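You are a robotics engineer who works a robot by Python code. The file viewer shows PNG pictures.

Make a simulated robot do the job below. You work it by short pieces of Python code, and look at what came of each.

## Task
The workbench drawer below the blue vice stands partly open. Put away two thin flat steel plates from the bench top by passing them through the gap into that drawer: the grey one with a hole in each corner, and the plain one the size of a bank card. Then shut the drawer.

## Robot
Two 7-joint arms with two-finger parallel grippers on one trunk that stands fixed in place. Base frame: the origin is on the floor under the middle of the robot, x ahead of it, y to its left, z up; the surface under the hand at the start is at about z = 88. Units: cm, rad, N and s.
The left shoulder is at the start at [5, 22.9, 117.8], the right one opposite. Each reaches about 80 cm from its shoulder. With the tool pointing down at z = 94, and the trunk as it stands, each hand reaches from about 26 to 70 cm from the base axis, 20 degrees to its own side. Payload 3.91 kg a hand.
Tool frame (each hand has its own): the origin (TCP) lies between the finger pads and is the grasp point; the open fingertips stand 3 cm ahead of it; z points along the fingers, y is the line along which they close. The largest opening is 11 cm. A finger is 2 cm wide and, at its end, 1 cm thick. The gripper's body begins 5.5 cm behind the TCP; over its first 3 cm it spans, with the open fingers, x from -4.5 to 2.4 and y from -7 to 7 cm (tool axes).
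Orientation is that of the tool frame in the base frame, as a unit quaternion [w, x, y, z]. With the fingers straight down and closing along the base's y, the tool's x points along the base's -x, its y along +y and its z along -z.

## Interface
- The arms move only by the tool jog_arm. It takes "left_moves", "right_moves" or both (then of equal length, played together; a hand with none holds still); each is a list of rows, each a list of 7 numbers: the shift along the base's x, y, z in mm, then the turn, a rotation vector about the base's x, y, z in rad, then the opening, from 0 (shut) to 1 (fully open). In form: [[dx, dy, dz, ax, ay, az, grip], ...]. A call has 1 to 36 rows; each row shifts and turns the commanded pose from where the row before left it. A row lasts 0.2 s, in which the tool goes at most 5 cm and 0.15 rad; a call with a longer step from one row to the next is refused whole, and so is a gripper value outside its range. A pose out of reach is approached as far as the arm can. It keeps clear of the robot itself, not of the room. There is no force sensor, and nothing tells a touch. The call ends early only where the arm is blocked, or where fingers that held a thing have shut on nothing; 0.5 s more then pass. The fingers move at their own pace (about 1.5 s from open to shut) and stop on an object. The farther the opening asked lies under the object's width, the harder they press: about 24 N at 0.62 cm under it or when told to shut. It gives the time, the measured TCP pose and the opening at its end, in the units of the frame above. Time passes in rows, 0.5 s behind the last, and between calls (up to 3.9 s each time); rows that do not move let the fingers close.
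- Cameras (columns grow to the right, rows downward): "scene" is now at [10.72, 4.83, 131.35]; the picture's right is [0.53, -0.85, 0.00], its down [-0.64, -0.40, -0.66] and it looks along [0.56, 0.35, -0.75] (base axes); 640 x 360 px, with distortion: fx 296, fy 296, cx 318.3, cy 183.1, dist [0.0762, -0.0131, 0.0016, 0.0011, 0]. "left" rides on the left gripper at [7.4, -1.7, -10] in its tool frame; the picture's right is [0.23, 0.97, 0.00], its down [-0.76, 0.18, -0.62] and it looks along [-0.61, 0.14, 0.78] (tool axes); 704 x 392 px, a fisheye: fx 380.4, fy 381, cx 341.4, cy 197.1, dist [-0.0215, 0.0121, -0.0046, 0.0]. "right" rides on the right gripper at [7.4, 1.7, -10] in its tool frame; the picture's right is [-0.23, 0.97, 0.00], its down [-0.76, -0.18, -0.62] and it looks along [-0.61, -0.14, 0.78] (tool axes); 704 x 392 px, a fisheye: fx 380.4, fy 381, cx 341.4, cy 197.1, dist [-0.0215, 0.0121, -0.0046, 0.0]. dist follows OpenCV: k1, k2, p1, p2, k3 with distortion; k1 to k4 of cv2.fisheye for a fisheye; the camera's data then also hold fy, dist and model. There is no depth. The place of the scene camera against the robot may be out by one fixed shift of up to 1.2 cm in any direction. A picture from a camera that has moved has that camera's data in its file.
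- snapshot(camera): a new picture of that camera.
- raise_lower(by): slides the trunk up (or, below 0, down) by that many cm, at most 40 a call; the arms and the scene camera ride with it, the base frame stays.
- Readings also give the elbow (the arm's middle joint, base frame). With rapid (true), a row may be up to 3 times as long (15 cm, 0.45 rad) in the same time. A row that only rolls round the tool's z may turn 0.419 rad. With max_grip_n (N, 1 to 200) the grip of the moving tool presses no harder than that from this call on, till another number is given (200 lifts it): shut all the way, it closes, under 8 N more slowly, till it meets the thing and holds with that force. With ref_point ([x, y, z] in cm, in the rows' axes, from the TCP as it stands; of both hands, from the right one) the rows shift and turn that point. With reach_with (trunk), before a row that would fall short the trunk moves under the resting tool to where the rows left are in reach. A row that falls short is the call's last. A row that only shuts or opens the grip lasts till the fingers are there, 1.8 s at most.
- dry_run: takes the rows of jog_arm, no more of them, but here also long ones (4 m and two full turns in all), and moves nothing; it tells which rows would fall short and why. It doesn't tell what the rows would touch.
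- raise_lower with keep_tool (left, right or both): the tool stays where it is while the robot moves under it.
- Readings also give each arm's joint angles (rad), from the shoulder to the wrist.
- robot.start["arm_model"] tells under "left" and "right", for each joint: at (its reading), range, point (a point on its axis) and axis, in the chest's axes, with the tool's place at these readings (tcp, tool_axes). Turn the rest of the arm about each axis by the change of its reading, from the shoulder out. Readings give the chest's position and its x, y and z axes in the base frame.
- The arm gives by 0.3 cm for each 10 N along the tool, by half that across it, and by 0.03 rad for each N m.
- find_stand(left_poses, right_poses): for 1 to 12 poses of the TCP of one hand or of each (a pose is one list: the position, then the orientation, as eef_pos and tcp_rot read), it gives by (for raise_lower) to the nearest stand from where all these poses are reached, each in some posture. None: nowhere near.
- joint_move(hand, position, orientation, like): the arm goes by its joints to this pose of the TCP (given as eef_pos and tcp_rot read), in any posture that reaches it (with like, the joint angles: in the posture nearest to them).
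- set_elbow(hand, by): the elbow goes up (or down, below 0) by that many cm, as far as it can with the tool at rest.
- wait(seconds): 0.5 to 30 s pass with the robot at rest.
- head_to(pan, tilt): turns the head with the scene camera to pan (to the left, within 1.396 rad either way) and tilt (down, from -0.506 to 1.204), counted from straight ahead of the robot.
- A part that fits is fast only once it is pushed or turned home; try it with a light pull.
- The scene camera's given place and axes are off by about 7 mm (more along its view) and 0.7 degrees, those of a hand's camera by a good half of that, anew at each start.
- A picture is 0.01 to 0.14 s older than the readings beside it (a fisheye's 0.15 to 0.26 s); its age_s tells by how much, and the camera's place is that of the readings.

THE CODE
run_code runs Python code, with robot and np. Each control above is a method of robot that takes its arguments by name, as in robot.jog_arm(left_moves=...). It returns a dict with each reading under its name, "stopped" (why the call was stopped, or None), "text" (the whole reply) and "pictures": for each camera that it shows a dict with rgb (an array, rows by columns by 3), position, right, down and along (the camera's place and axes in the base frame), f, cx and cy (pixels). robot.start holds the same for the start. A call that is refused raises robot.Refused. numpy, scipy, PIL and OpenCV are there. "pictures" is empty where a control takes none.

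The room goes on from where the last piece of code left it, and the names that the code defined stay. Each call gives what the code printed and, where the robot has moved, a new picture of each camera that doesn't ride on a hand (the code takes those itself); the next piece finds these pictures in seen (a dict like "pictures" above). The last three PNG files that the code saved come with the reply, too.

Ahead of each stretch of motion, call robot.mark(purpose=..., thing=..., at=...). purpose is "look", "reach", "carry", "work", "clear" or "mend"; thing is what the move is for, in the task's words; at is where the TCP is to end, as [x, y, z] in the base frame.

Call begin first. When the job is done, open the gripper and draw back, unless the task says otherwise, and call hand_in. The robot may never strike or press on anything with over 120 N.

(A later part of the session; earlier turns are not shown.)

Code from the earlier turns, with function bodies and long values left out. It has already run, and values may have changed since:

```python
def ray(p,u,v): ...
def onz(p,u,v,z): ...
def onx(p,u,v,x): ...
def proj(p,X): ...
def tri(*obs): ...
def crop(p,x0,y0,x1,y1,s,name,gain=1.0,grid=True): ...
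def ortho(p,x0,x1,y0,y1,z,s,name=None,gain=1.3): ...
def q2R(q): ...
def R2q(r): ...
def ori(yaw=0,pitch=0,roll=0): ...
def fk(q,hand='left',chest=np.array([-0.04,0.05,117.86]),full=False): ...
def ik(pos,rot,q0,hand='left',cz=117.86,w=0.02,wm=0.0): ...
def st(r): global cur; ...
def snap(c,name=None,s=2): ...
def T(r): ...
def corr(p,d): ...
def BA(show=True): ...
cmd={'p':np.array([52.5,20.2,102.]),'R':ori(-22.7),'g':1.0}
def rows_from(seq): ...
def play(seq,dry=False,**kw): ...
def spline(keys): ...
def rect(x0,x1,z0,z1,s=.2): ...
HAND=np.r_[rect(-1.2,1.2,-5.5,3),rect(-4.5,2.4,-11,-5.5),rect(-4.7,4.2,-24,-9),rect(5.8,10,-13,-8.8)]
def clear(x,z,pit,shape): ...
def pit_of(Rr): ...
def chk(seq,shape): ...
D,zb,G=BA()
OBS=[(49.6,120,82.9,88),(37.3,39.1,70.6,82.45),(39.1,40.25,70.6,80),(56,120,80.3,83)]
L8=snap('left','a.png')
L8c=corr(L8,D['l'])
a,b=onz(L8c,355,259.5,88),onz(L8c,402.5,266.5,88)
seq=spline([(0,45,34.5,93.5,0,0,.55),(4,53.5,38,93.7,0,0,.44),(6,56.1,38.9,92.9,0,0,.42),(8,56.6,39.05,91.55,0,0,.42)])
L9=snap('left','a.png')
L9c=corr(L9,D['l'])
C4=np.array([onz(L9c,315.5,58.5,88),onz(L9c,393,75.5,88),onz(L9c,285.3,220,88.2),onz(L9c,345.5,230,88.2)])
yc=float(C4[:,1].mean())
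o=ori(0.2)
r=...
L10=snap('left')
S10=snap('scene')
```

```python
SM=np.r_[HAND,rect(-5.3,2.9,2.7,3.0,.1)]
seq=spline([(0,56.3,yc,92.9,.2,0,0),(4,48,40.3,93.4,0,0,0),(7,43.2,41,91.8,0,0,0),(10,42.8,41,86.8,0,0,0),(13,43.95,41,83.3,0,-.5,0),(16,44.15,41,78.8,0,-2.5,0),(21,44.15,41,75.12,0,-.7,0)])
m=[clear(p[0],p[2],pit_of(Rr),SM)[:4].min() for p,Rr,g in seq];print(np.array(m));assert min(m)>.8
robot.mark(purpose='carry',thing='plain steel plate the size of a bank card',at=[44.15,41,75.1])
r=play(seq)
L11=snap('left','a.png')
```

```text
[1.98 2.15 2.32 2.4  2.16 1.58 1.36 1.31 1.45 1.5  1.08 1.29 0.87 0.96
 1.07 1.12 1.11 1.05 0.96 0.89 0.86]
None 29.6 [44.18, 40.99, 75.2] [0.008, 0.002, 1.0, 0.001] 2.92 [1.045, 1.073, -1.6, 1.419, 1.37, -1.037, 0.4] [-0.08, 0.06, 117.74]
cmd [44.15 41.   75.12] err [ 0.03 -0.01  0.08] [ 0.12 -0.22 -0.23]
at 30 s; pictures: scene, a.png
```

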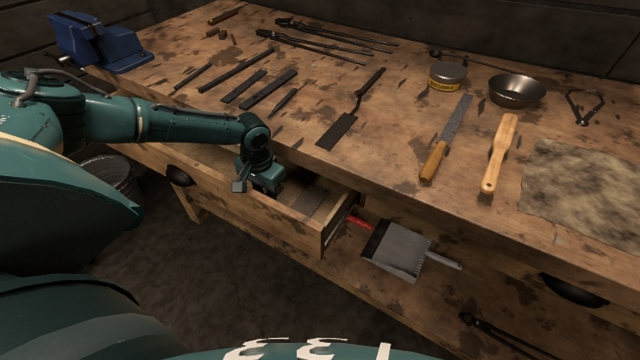

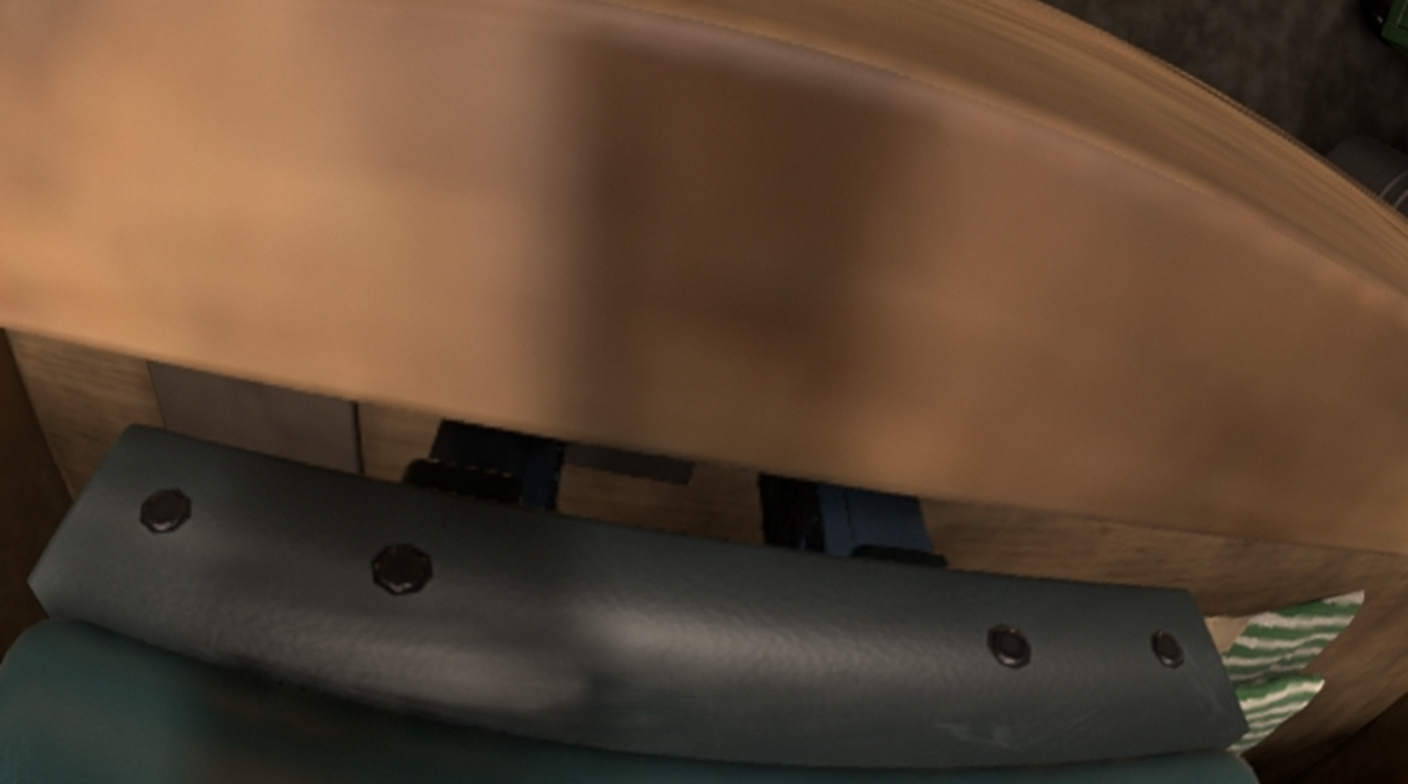

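```python
o=ori(0,-.7)
seqC=[([44.15,41,75.1],o,.42)]*3+spline([(0,44.15,41,75.1,0,-.7,.42),(4,43.5,41.3,82,0,-2,.42),(8,41.5,43,88.3,0,-10,.42)])
seqD=spline([(0,41.5,43,88.3,0,-10,.42),(5,33.5,47.5,86.7,0,-35,.42),(9,31.3,50.3,79.5,0,-62,.42),(13,32.8,51,75.6,0,-73,.42)])
seqE=spline([(0,32.8,51,75.6,0,-73,.42),(3,35,51,75.6,0,-73,.42),(14,50.5,51,75.6,0,-73,.42)])
print(np.array([clear(p[0],p[2],pit_of(Rr),HAND)[:4].min() for p,Rr,g in seqC+seqD]))
print(clear(52.3,75.6,-73,HAND),np.abs(np.array(rows_from(seqC+seqD))).max(0))
play(seqC+seqD+seqE[3::3]+[([52.8,51,75.6],ori(0,-73),.42)],dry=True)
q=np.array(cur['left_joint angles'])
for p,Rr,g in (seqC+seqD+seqE)[3:]:
    q,e=ik(np.array(p),Rr,q);print(np.array(p),q,round(e,2),fk(q,full=True)[2][3])
```

```text
[0.86 0.86 0.86 0.93 1.12 1.5  1.79 1.98 2.45 2.81 3.2  2.83 2.34 2.02
 2.37 2.66 2.34 2.24 2.64 2.79 2.54 2.02 1.51 1.28]
[ 1.86 -0.87 -0.55  4.38 -3.39] [21.75 11.79 22.69  0.    0.13  0.    0.42]
every row is in reach
[44.09 41.02 75.87] [ 1.05  1.08 -1.6   1.43  1.37 -1.05  0.41] 0.0 [ 19.1   49.41 109.78]
[43.95 41.09 77.73] [ 1.08  1.12 -1.59  1.49  1.37 -1.08  0.42] 0.0 [ 18.47  49.98 110.64]
[43.74 41.18 80.  ] [ 1.11  1.16 -1.57  1.55  1.38 -1.12  0.43] 0.0 [ 17.65  50.61 111.63]
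[43.5 41.3 82. ] [ 1.14  1.2  -1.56  1.6   1.38 -1.16  0.44] 0.0 [ 16.85  51.14 112.47]
[43.05 41.64 83.91] [ 1.16  1.25 -1.54  1.67  1.38 -1.17  0.45] 0.0 [ 15.58  51.8  113.35]
[42.38 42.21 85.97] [ 1.18  1.33 -1.53  1.74  1.36 -1.16  0.46] 0.0 [ 13.72  52.55 114.37]
[41.77 42.76 87.62] [ 1.19  1.39 -1.51  1.81  1.36 -1.14  0.46] 0.0 [ 12.01  53.09 115.2 ]
[41.5 43.  88.3] [ 1.2   1.42 -1.51  1.83  1.35 -1.13  0.46] 0.0 [ 11.27  53.28 115.54]
[40.8  43.34 88.22] [ 1.19  1.46 -1.52  1.87  1.33 -1.09  0.47] 0.0 [ 10.15  53.52 115.89]
[39.07 44.21 88.  ] [ 1.16  1.55 -1.54  1.94  1.28 -0.97  0.49] 0.0 [  7.41  53.9  116.86]
[36.89 45.35 87.66] [ 1.13  1.67 -1.59  2.03  1.19 -0.79  0.52] 0.0 [  4.05  54.   118.25]
[34.85 46.53 87.22] [ 1.11  1.77 -1.68  2.08  1.05 -0.58  0.58] 0.0 [  1.09  53.73 119.57]
[33.5 47.5 86.7] [ 1.15  1.84 -1.81  2.09  0.84 -0.41  0.71] 0.0 [ -0.95  53.37 120.01]
[32.7  48.33 85.5 ] [ 1.41  1.89 -2.13  2.07  0.54 -0.28  0.88] 0.0 [ -3.24  52.91 118.13]
[32.   49.15 83.45] [ 1.82  2.03 -2.52  1.99  0.35 -0.18  0.86] 0.0 [ -6.9   51.28 113.17]
[31.49 49.85 81.23] [ 1.56  1.81 -2.57  1.89 -1.34 -0.41  2.67] 0.0 [ -1.36  53.32 116.24]
[31.3 50.3 79.5] [ 1.35  1.62 -2.57  1.79 -1.41 -0.74  2.86] 0.0 [  4.03  53.97 116.36]
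[31.53 50.57 78.18] [ 1.22  1.49 -2.57  1.7  -1.38 -0.95  2.93] 0.0 [  7.64  53.78 115.11]
[32.05 50.79 76.92] [ 1.12  1.38 -2.56  1.61 -1.34 -1.1   2.98] 0.0 [ 10.51  53.18 113.33]
[32.57 50.94 75.97] [ 0.93  1.34 -2.38  1.54 -1.34 -1.15  3.  ] 0.0 [ 10.9   52.8  111.64]
[32.8 51.  75.6] [ 0.73  1.35 -2.15  1.51 -1.39 -1.13  3.  ] 0.0 [  9.87  52.8  110.79]
[33.17 51.   75.6 ] [ 0.73  1.34 -2.14  1.5  -1.39 -1.12  3.  ] 0.0 [  9.91  52.78 110.74]
[34.03 51.   75.6 ] [ 0.72  1.34 -2.1   1.49 -1.39 -1.09  3.  ] 0.0 [ 10.01  52.73 110.6 ]
[35.  51.  75.6] [ 0.71  1.33 -2.06  1.48 -1.39 -1.06  3.  ] 0.0 [ 10.11  52.67 110.42]
[36.11 51.   75.6 ] [ 0.69  1.33 -2.    1.47 -1.4  -1.02  3.  ] 0.0 [ 10.19  52.59 110.16]
[37.57 51.   75.6 ] [ 0.64  1.32 -1.91  1.45 -1.41 -0.97  3.  ] 0.0 [ 10.23  52.47 109.76]
[39.27 51.   75.6 ] [ 0.58  1.3  -1.78  1.42 -1.43 -0.91  3.  ] 0.0 [ 10.15  52.31 109.13]
[41.13 51.   75.6 ] [ 0.45  1.28 -1.57  1.38 -1.48 -0.82  3.  ] 0.0 [  9.7   52.07 108.12]
[43.05 51.   75.6 ] [ 0.26  1.24 -1.24  1.34 -1.57 -0.7   3.  ] 0.04 [  8.64  51.62 106.47]
[44.93 51.   75.6 ] [ 0.31  1.21 -1.25  1.3  -1.57 -0.66  3.  ] 0.14 [  9.5   51.23 105.82]
[46.68 51.   75.6 ] [ 0.36  1.17 -1.27  1.26 -1.57 -0.62  3.  ] 0.26 [ 10.4   50.82 105.25]
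[48.21 51.   75.6 ] [ 0.41  1.15 -1.28  1.22 -1.57 -0.59  3.  ] 0.38 [ 11.23  50.41 104.76]
[49.42 51.   75.6 ] [ 0.44  1.12 -1.28  1.19 -1.57 -0.57  3.  ] 0.49 [ 11.93  50.06 104.39]
[50.21 51.   75.6 ] [ 0.46  1.11 -1.29  1.17 -1.57 -0.55  3.  ] 0.57 [ 12.4   49.82 104.15]
[50.5 51.  75.6] [ 0.47  1.1  -1.29  1.16 -1.57 -0.55  3.  ] 0.6 [ 12.57  49.73 104.06]
at 30 s; pictures: scene
```

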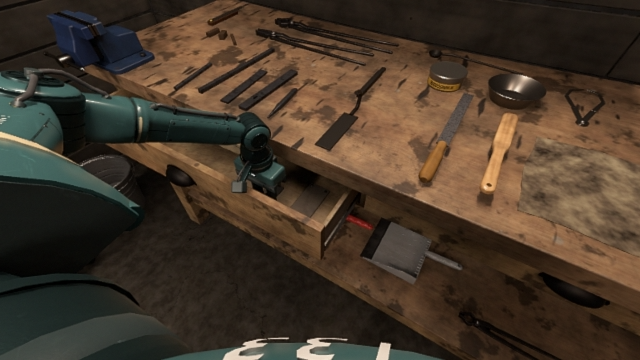

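```python
def box3(x0,x1,y0,y1,z0,z1,n=7):
    g=np.stack(np.meshgrid(np.linspace(x0,x1,n),np.linspace(y0,y1,n),np.linspace(z0,z1,2*n)),-1).reshape(-1,3);return g
H3=lambda w:np.r_[box3(-1,1,-w/2-1,w/2+1,-5.5,3),box3(-1.2,1.2,-w/2-1.5,w/2+1.5,-5.5,0),box3(-4.5,2.4,-5.9,5.9,-11,-5.5),box3(-4.5,4.2,-4.2,4.2,-24,-9),box3(5.8,10,-3.5,0,-13,-8.8)]
def clear3(p,Rr,w,obs):
    X=np.array(p)+Rr.apply(H3(w));out=[]
    for a,b,cc,d in obs:
        dx=np.maximum(a-X[:,0],X[:,0]-b);dz=np.maximum(cc-X[:,2],X[:,2]-d)
        out.append((np.hypot(np.maximum(dx,0),np.maximum(dz,0))+np.minimum(np.maximum(dx,dz),0)).min())
    return np.array(out+[X[:,0].max()])
for yaw,pit,y in [(15,-73,50),(22,-73,52),(30,-73,53),(25,-70,53)]:
    sD=spline([(0,41.5,43,88.3,0,-10,.42),(5,33.5,47.5,86.7,yaw*.7,-33,.2),(9,31.3,y-.7,79.5,yaw,-60,0),(13,32.8,y,75.2,yaw,pit,0)])
    sE=spline([(0,32.8,y,75.2,yaw,pit,0),(3,35,y,75.2,yaw,pit,0),(14,52.3,y,75.2,yaw,pit,0)])
    q=np.array(cur['left_joint angles']);Q=[]
    for p,Rr,g in seqC+sD+sE: q,e=ik(np.array(p),Rr,q);Q.append(q)
    Q=np.array(Q);print(yaw,pit,y,'step',np.abs(np.diff(Q,axis=0)).max(0),'\n  min',Q.min(0),'max',Q.max(0),clear3(*sE[-1][:2],0,OBS[:1]))
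```

```text
15 -73 50 step [0.32 0.17 0.4  0.1  0.56 0.25 0.6 ] 
  min [ 1.02  0.91 -2.57  1.2  -0.95 -1.34  0.4 ] max [ 1.6   1.87 -1.51  2.14  1.38 -0.49  2.89] [ 1.58 55.61]
22 -73 52 step [0.12 0.13 0.26 0.1  0.48 0.19 0.42] 
  min [ 0.99  0.91 -2.49  1.18 -0.84 -1.35  0.4 ] max [ 1.34  1.81 -1.51  2.15  1.38 -0.58  2.86] [ 1.32 55.61]
30 -73 53 step [0.07 0.1  0.17 0.1  0.41 0.15 0.39] 
  min [ 0.86  0.93 -2.27  1.17 -0.71 -1.35  0.4 ] max [ 1.2   1.78 -1.51  2.17  1.38 -0.69  2.78] [ 0.95 55.54]
25 -70 53 step [0.08 0.11 0.22 0.1  0.47 0.16 0.42] 
  min [ 0.98  0.94 -2.4   1.19 -0.79 -1.26  0.4 ] max [ 1.27  1.8  -1.51  2.16  1.38 -0.62  2.82] [ 0.77 55.59]
at 30 s; pictures: none, as the robot has not moved
```

```python
robot.mark(purpose='clear',thing='plain steel plate the size of a bank card',at=[41.5,43,88.3])
r=play(seqC)
L12=snap('left','a.png')
YW,PI,Y,Z=28,-74,52,74.7
seqD=spline([(0,41.5,43,88.3,0,-10,.42),(6,33.5,47.5,86.7,YW*.72,-33,.15),(11,31.6,Y-.7,79.2,YW,-61,0),(15,33.0,Y,Z,YW,PI,0)])
seqE=spline([(0,33.0,Y,Z,YW,PI,0),(3,35,Y,Z,YW,PI,0),(15,50.5,Y,Z,YW,PI,0)])
print(np.array([clear3(p,Rr,g*11+1,OBS)[:4].min() for p,Rr,g in seqD]),np.linalg.norm(np.array(rows_from(seqD))[:,3:6],axis=1).max())
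play(seqD+seqE+[([52.8,Y,Z],ori(YW,PI),0)],dry=True)
```

```text
None 32.5 [41.58, 43.05, 88.3] [0.088, -0.002, 0.996, 0.0] 4.64 [1.166, 1.421, -1.471, 1.834, 1.351, -1.138, 0.461] [-0.1, 0.06, 117.73]
cmd [41.5 43.  88.3] err [ 0.08  0.05 -0.  ] [-0.02 -0.1   0.23]
[3.01 2.49 2.23 1.95 2.12 2.26 1.98 1.61 1.92 2.17 2.25 2.   1.51 1.02
 0.81] 0.11681996489181111
every row is in reach
at 32 s; pictures: scene, a.png
```

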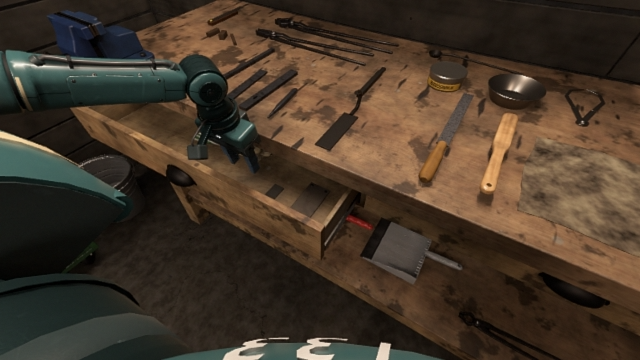

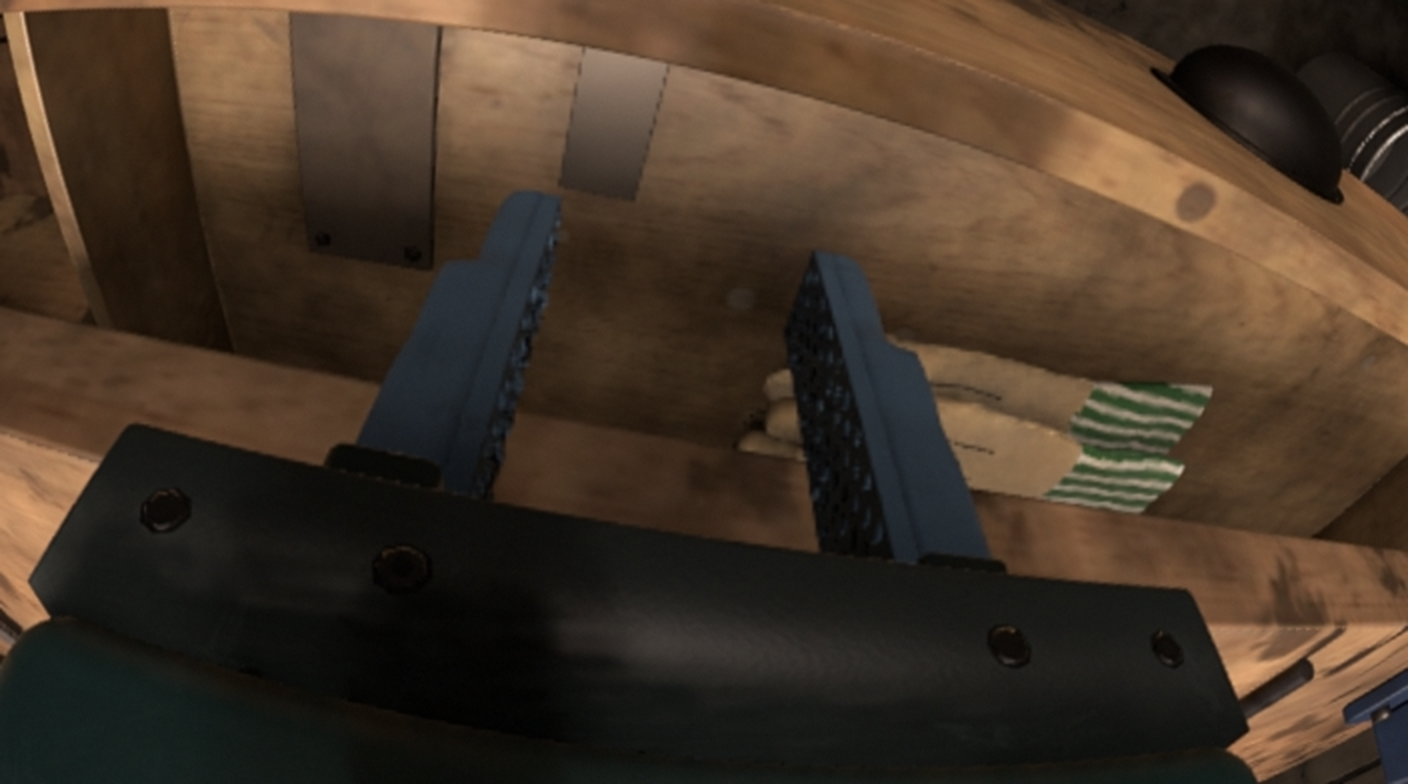

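```python
robot.mark(purpose='reach',thing='workbench drawer below the blue vice',at=[33,Y,Z])
r=play(seqD)
L13=snap('left','b.png');r13=r
if r['stopped'] is None and np.linalg.norm(np.array(r['left_eef_pos'])-cmd['p'])<.5:
    robot.mark(purpose='work',thing='workbench drawer below the blue vice',at=[52,Y,Z])
    seqE=spline([(0,33.0,Y,Z,YW,PI,0),(3,34.8,Y,Z,YW,PI,0),(9,43,Y,Z,YW,PI,0),(16,50.3,Y,Z,YW,PI,0)])
    r=play(seqE);r14=r
    L14=snap('left','a.png');S14=snap('scene');crop(S14,130,90,430,260,4,'c.png',2.2)
```

```text
None 36.0 [32.93, 51.87, 74.73] [0.583, -0.193, 0.776, 0.145] 0.0 [0.691, 1.253, -2.059, 1.637, -0.796, -1.328, 2.745] [-0.09, 0.06, 117.76]
cmd [33.  52.  74.7] err [-0.07 -0.13  0.03] [-0.08  0.15 -0.07]
None 39.5 [49.8, 52.04, 74.64] [0.584, -0.195, 0.774, 0.147] 0.0 [0.859, 1.002, -1.911, 1.25, -0.602, -0.988, 2.609] [-0.08, -0.02, 117.9]
cmd [50.3 52.  74.7] err [-0.5   0.04 -0.06] [ 0.02 -0.07  0.27]
at 40 s; pictures: scene, b.png, a.png, c.png
```

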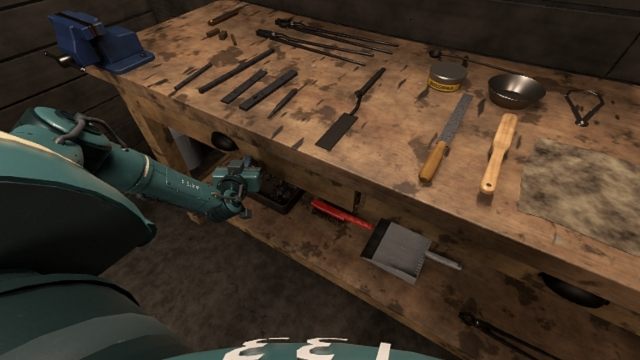

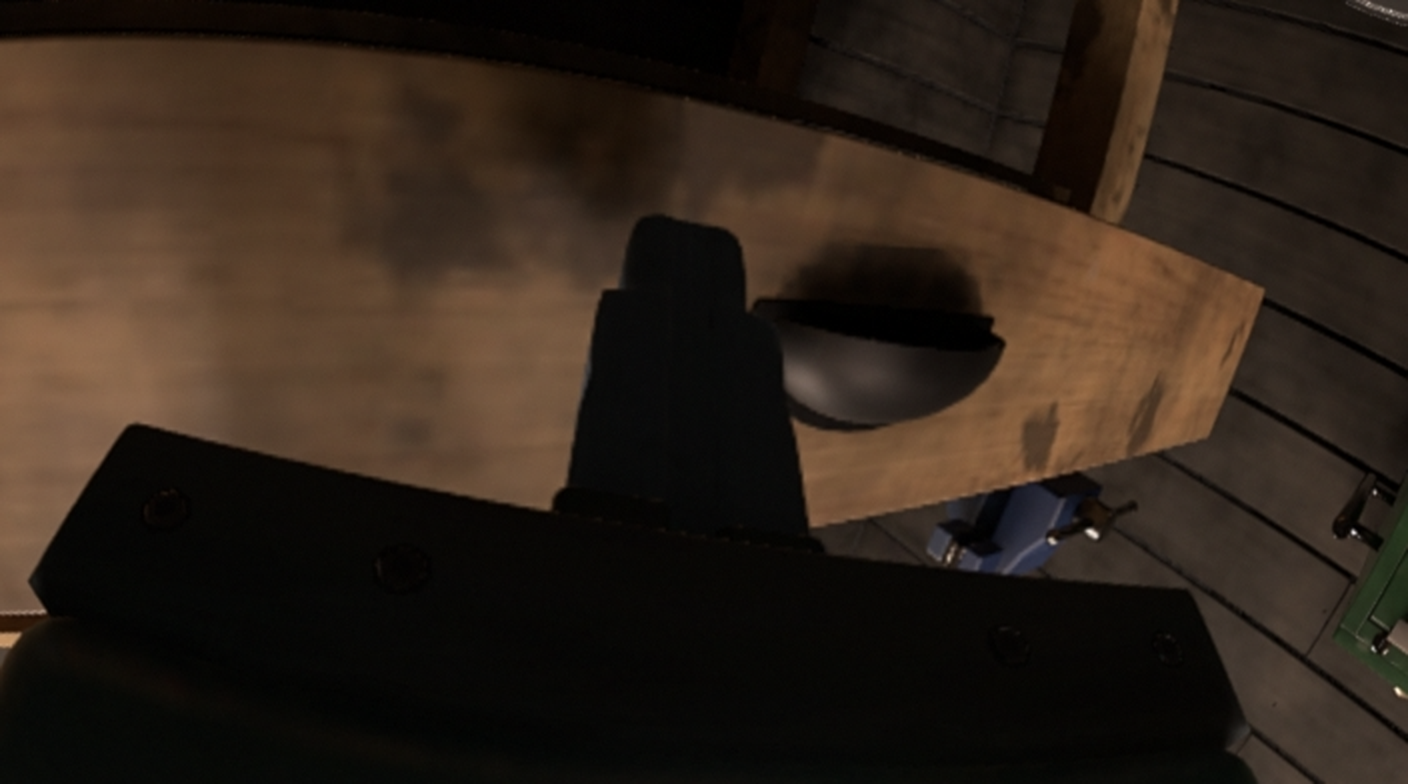

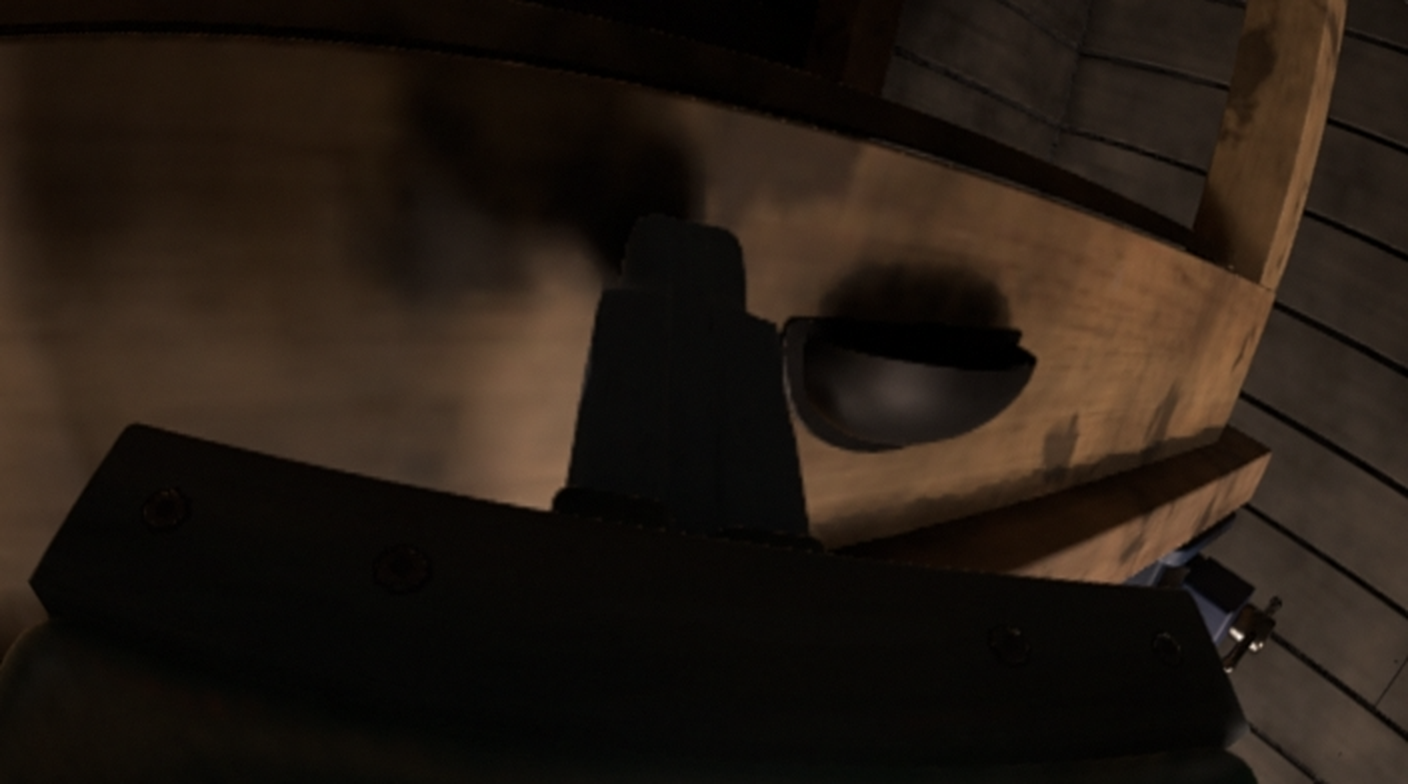

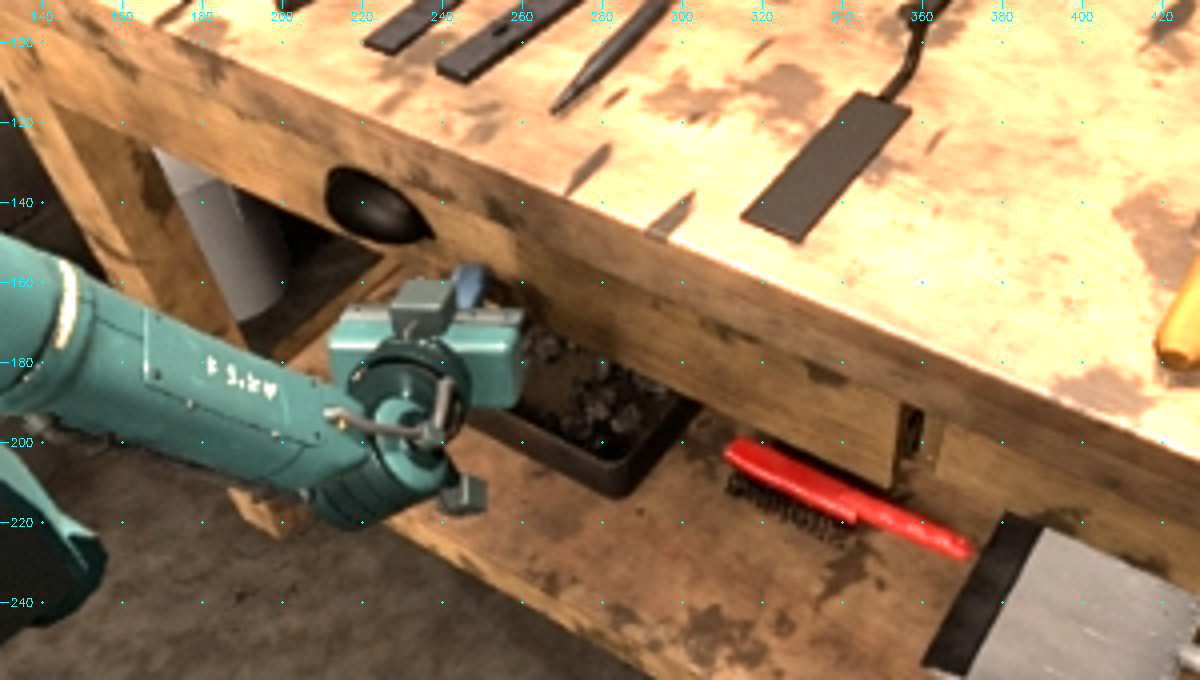

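```python
crop(S14,335,180,385,225,18,'a.png',3.0)
S14c=corr(S14,D['s'])
print(onz(S14c,352,212,70.6),onz(S14c,363.5,207,70.6),clear3(*T(r14),0,OBS[:1]))
ortho(S14c,44,64,-10,45,70.6,22,'b.png',3)
```

```text
[52.77 20.98 70.6 ] [55.7  19.19 70.6 ] [ 2.49 53.06]
at 40 s; pictures: a.png, b.png
```

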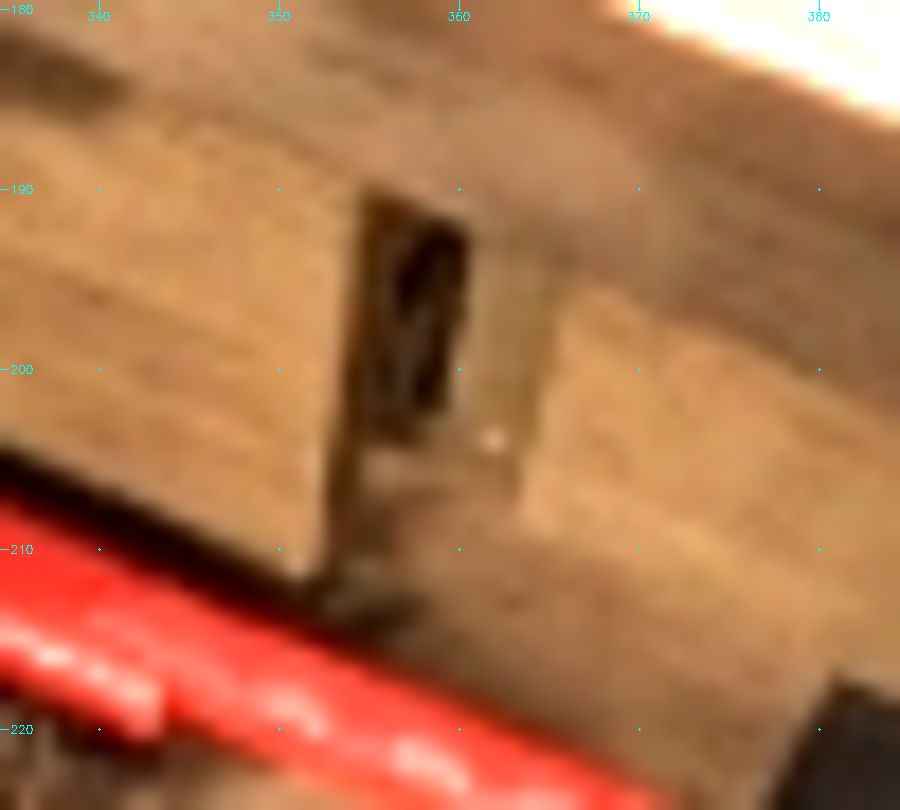

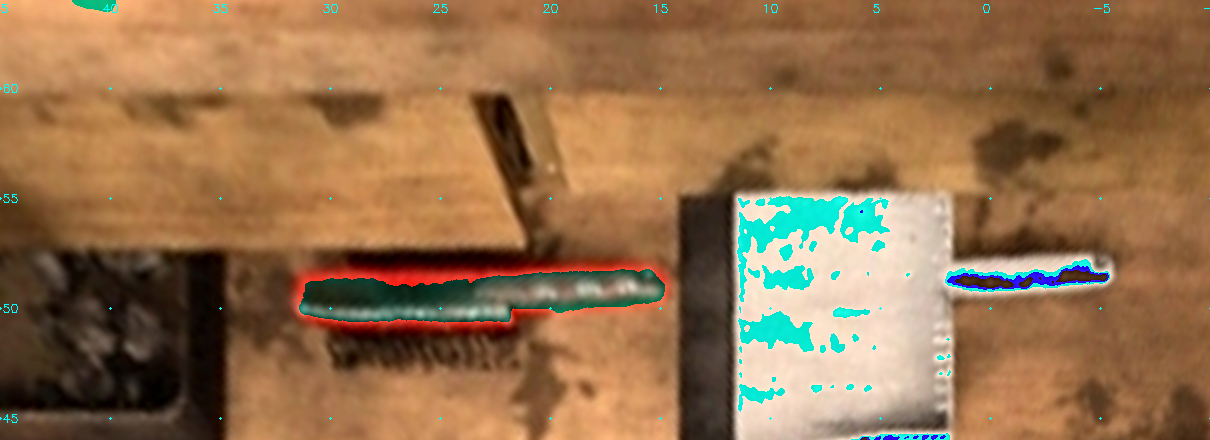

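```python
o=ori(YW,PI);print(clear3([52.5,Y,Z],o,0,OBS[:1]))
robot.mark(purpose='work',thing='workbench drawer below the blue vice',at=[52.4,Y,Z])
r=play([([50.8,Y,Z],o,0),([51.3,Y,Z],o,0)])
if r['left_eef_pos'][0]>50.5:
    r=play([([51.9,Y,Z],o,0),([52.5,Y,Z],o,0),([52.85,Y,Z],o,0),([53.1,Y,Z],o,0)])
S15=snap('scene');S15c=corr(S15,D['s']);crop(S15,335,180,385,225,18,'a.png',3.0);ortho(S15c,44,64,-10,45,70.6,22,'b.png',3.0);L15=snap('left','c.png')
```

```text
[ 1.6  55.76]
None 40.2 [50.65, 52.12, 74.71] [0.585, -0.195, 0.773, 0.147] 0.0 [0.862, 0.979, -1.901, 1.211, -0.599, -0.969, 2.608] [-0.09, -0.03, 117.9]
cmd [51.3 52.  74.7] err [-0.65  0.12  0.01] [ 0.06 -0.22  0.28]
None 41.2 [52.4, 52.08, 74.66] [0.585, -0.195, 0.773, 0.148] 0.0 [0.897, 0.944, -1.932, 1.161, -0.572, -0.939, 2.613] [-0.1, 0.07, 117.79]
cmd [53.1 52.  74.7] err [-0.7   0.08 -0.04] [ 0.15 -0.2   0.34]
at 41 s; pictures: scene, a.png, b.png, c.png
```

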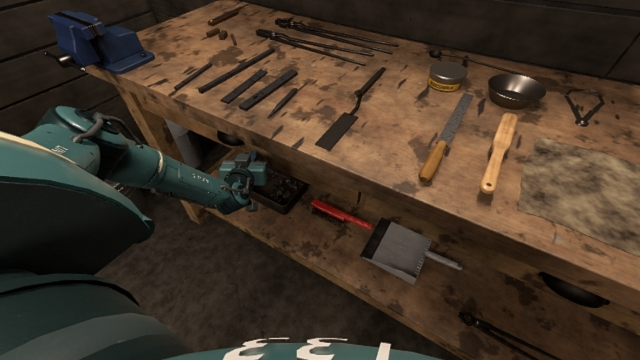

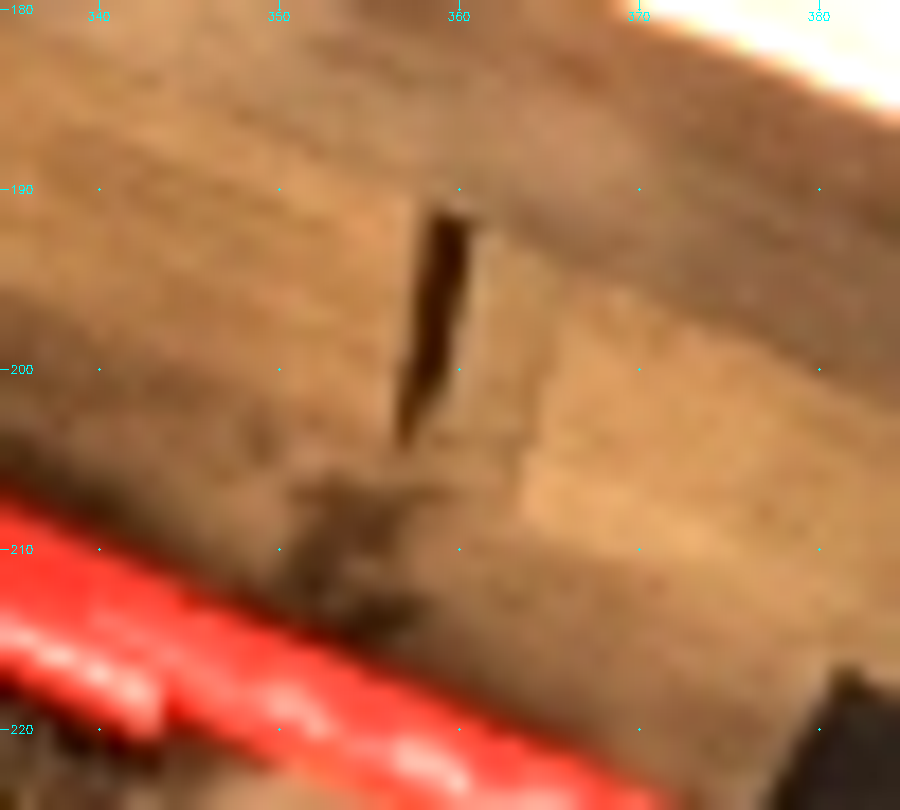

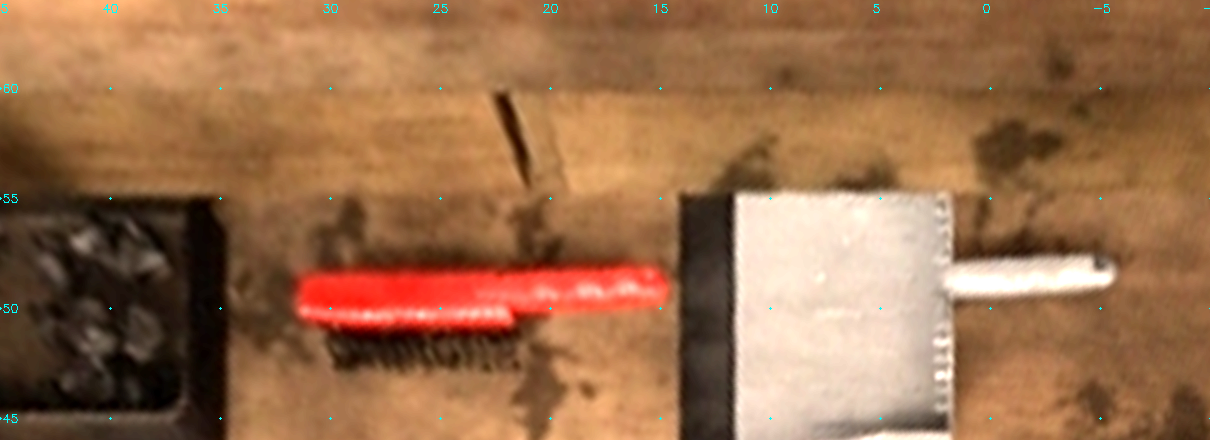

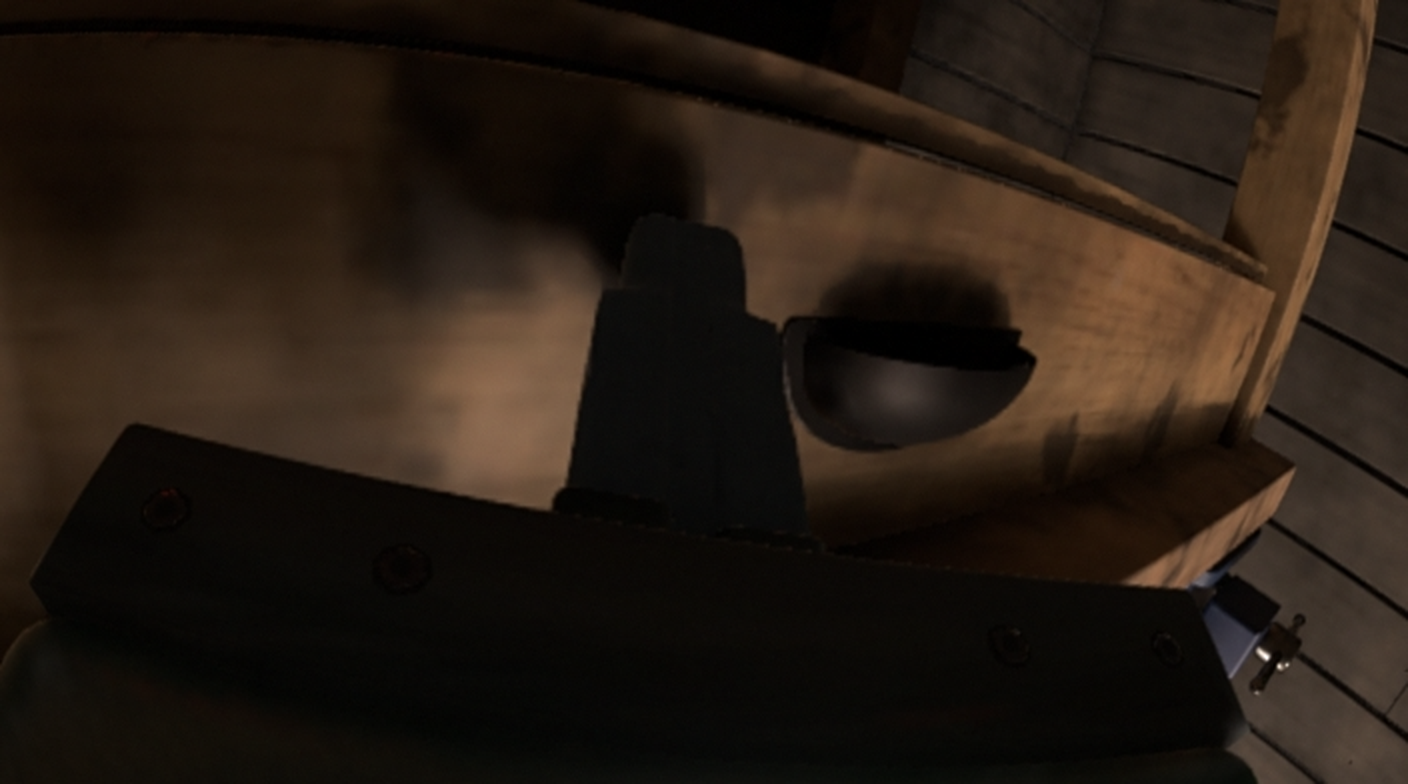

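```python
r=play([([53.3,Y,Z],o,0),([53.5,Y,Z],o,0)])
S16=snap('scene');ortho(corr(S16,D['s']),44,64,-10,45,70.6,22,'b.png',3.0)
```

```text
None 41.8 [52.41, 52.06, 74.65] [0.585, -0.196, 0.772, 0.149] 0.0 [0.894, 0.939, -1.929, 1.154, -0.569, -0.941, 2.613] [-0.13, -0.11, 117.72]
cmd [53.5 52.  74.7] err [-1.09  0.06 -0.05] [ 0.19 -0.26  0.52]
at 42 s; pictures: scene, b.png
```

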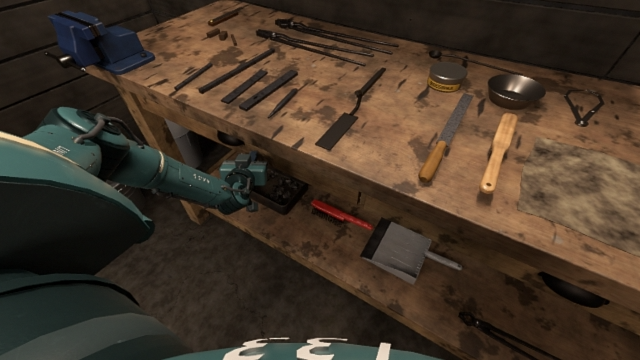

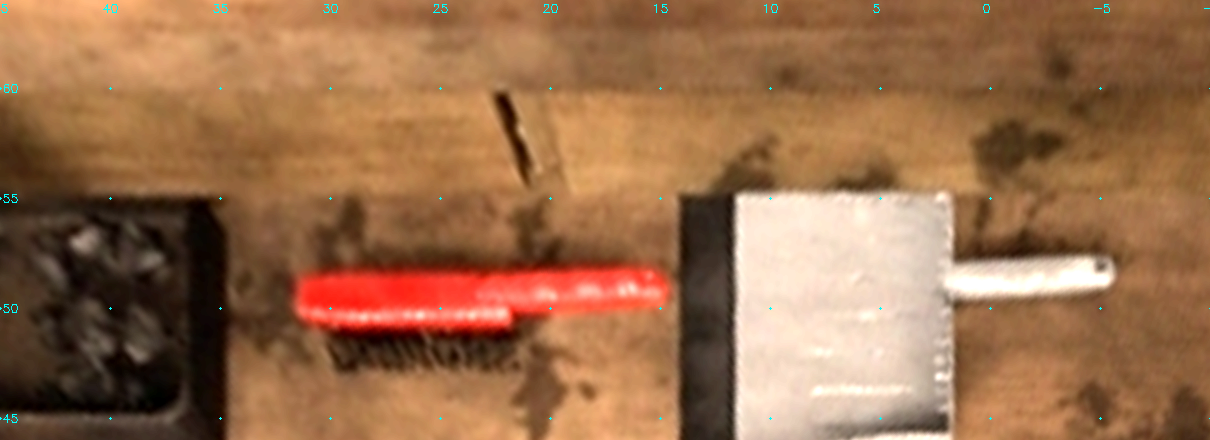

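```python
robot.mark(purpose='clear',thing='workbench drawer below the blue vice',at=[35,50,79])
seq=spline([(0,53.5,Y,Z,YW,PI,0),(3,47.5,Y-.3,Z,YW,PI,0),(6,40,51,76,YW,-71,.65),(10,35,50,79,YW,-66,1)])
print(np.array([clear3(p,Rr,g*11,OBS[:1])[0] for p,Rr,g in seq]))
r=play(seq)
S17=snap('scene','a.png');ortho(corr(S17,D['s']),44,64,-10,45,70.6,22,'b.png',3.0);L17=snap('left','c.png')
```

```text
[1.61 2.35 3.74 5.81 8.04 8.35 8.7  9.12 9.53 9.73]
None 44.1 [34.67, 49.96, 78.98] [0.53, -0.205, 0.812, 0.133] 11.01 [0.799, 1.412, -1.974, 1.881, -0.656, -1.147, 2.51] [-0.07, 0.02, 117.9]
cmd [35. 50. 79.] err [-0.33 -0.04 -0.02] [ 0.05 -0.25  0.29]
at 44 s; pictures: scene, a.png, b.png, c.png
```

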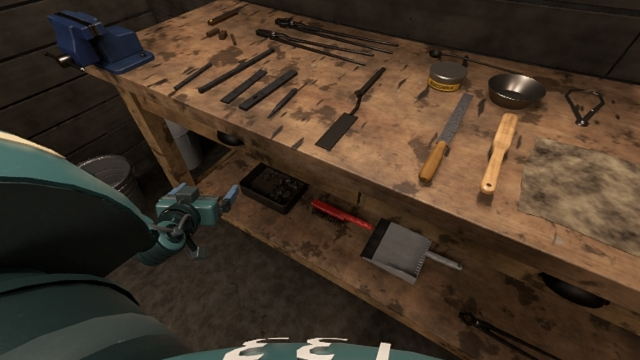

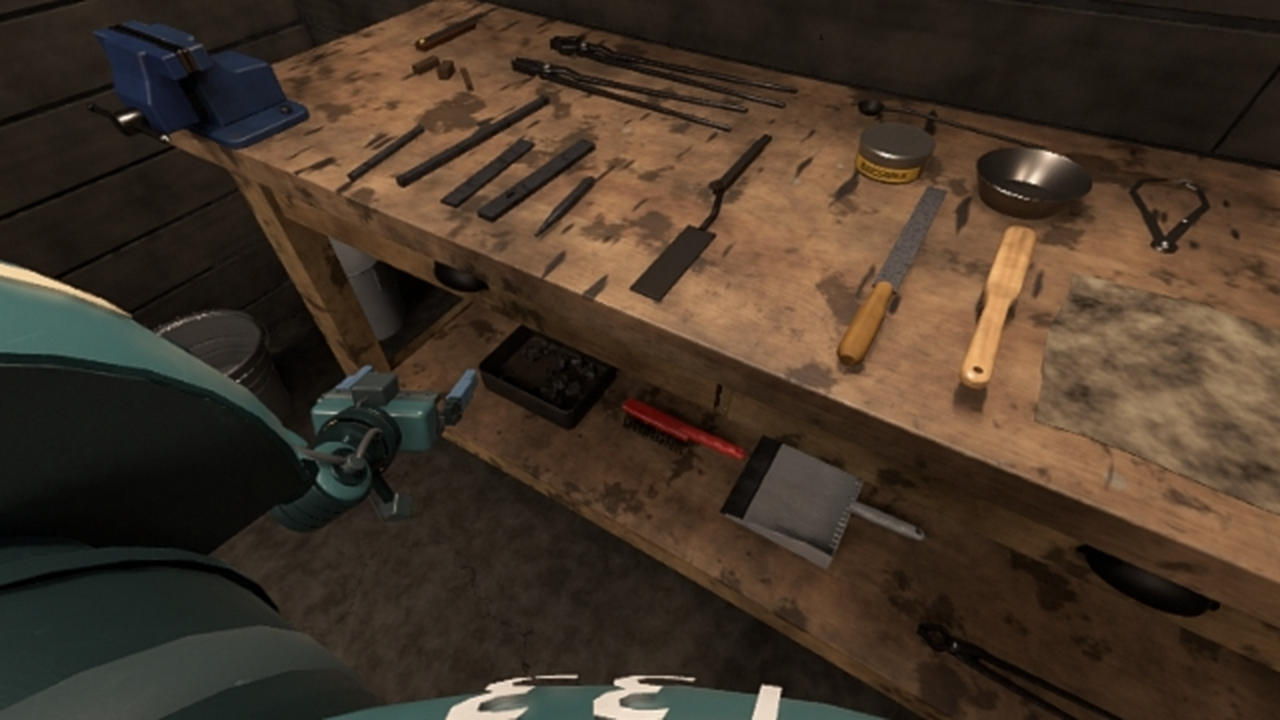

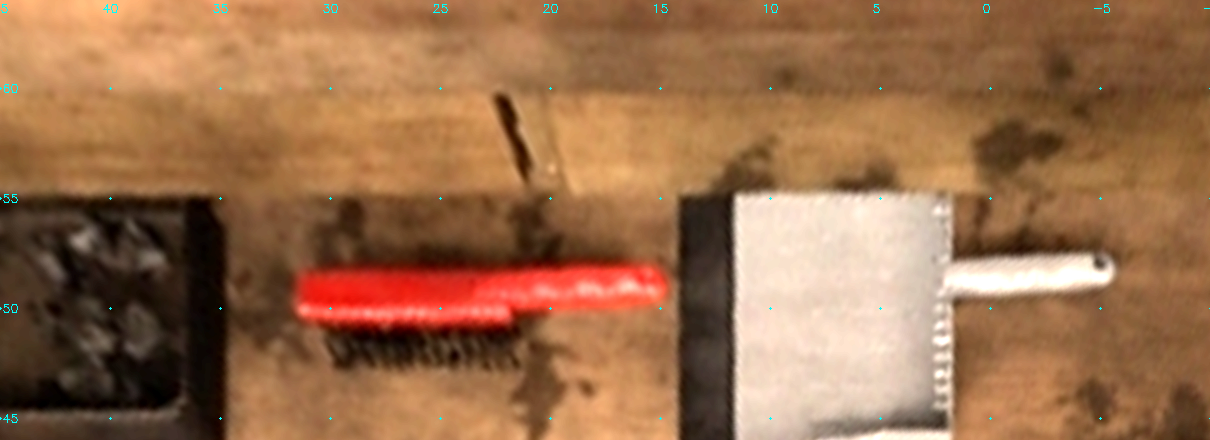

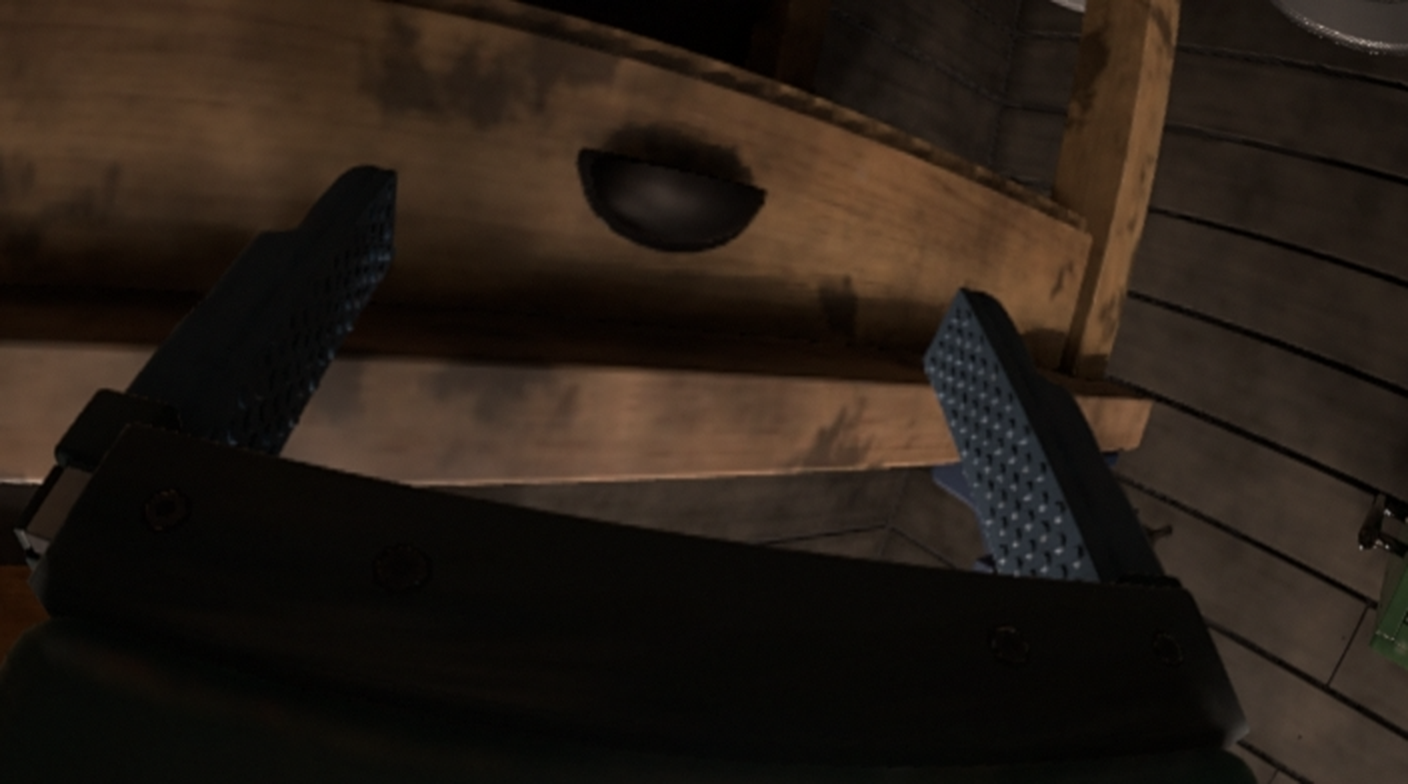

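Request:
hand_in()

```text
Handed in.
```

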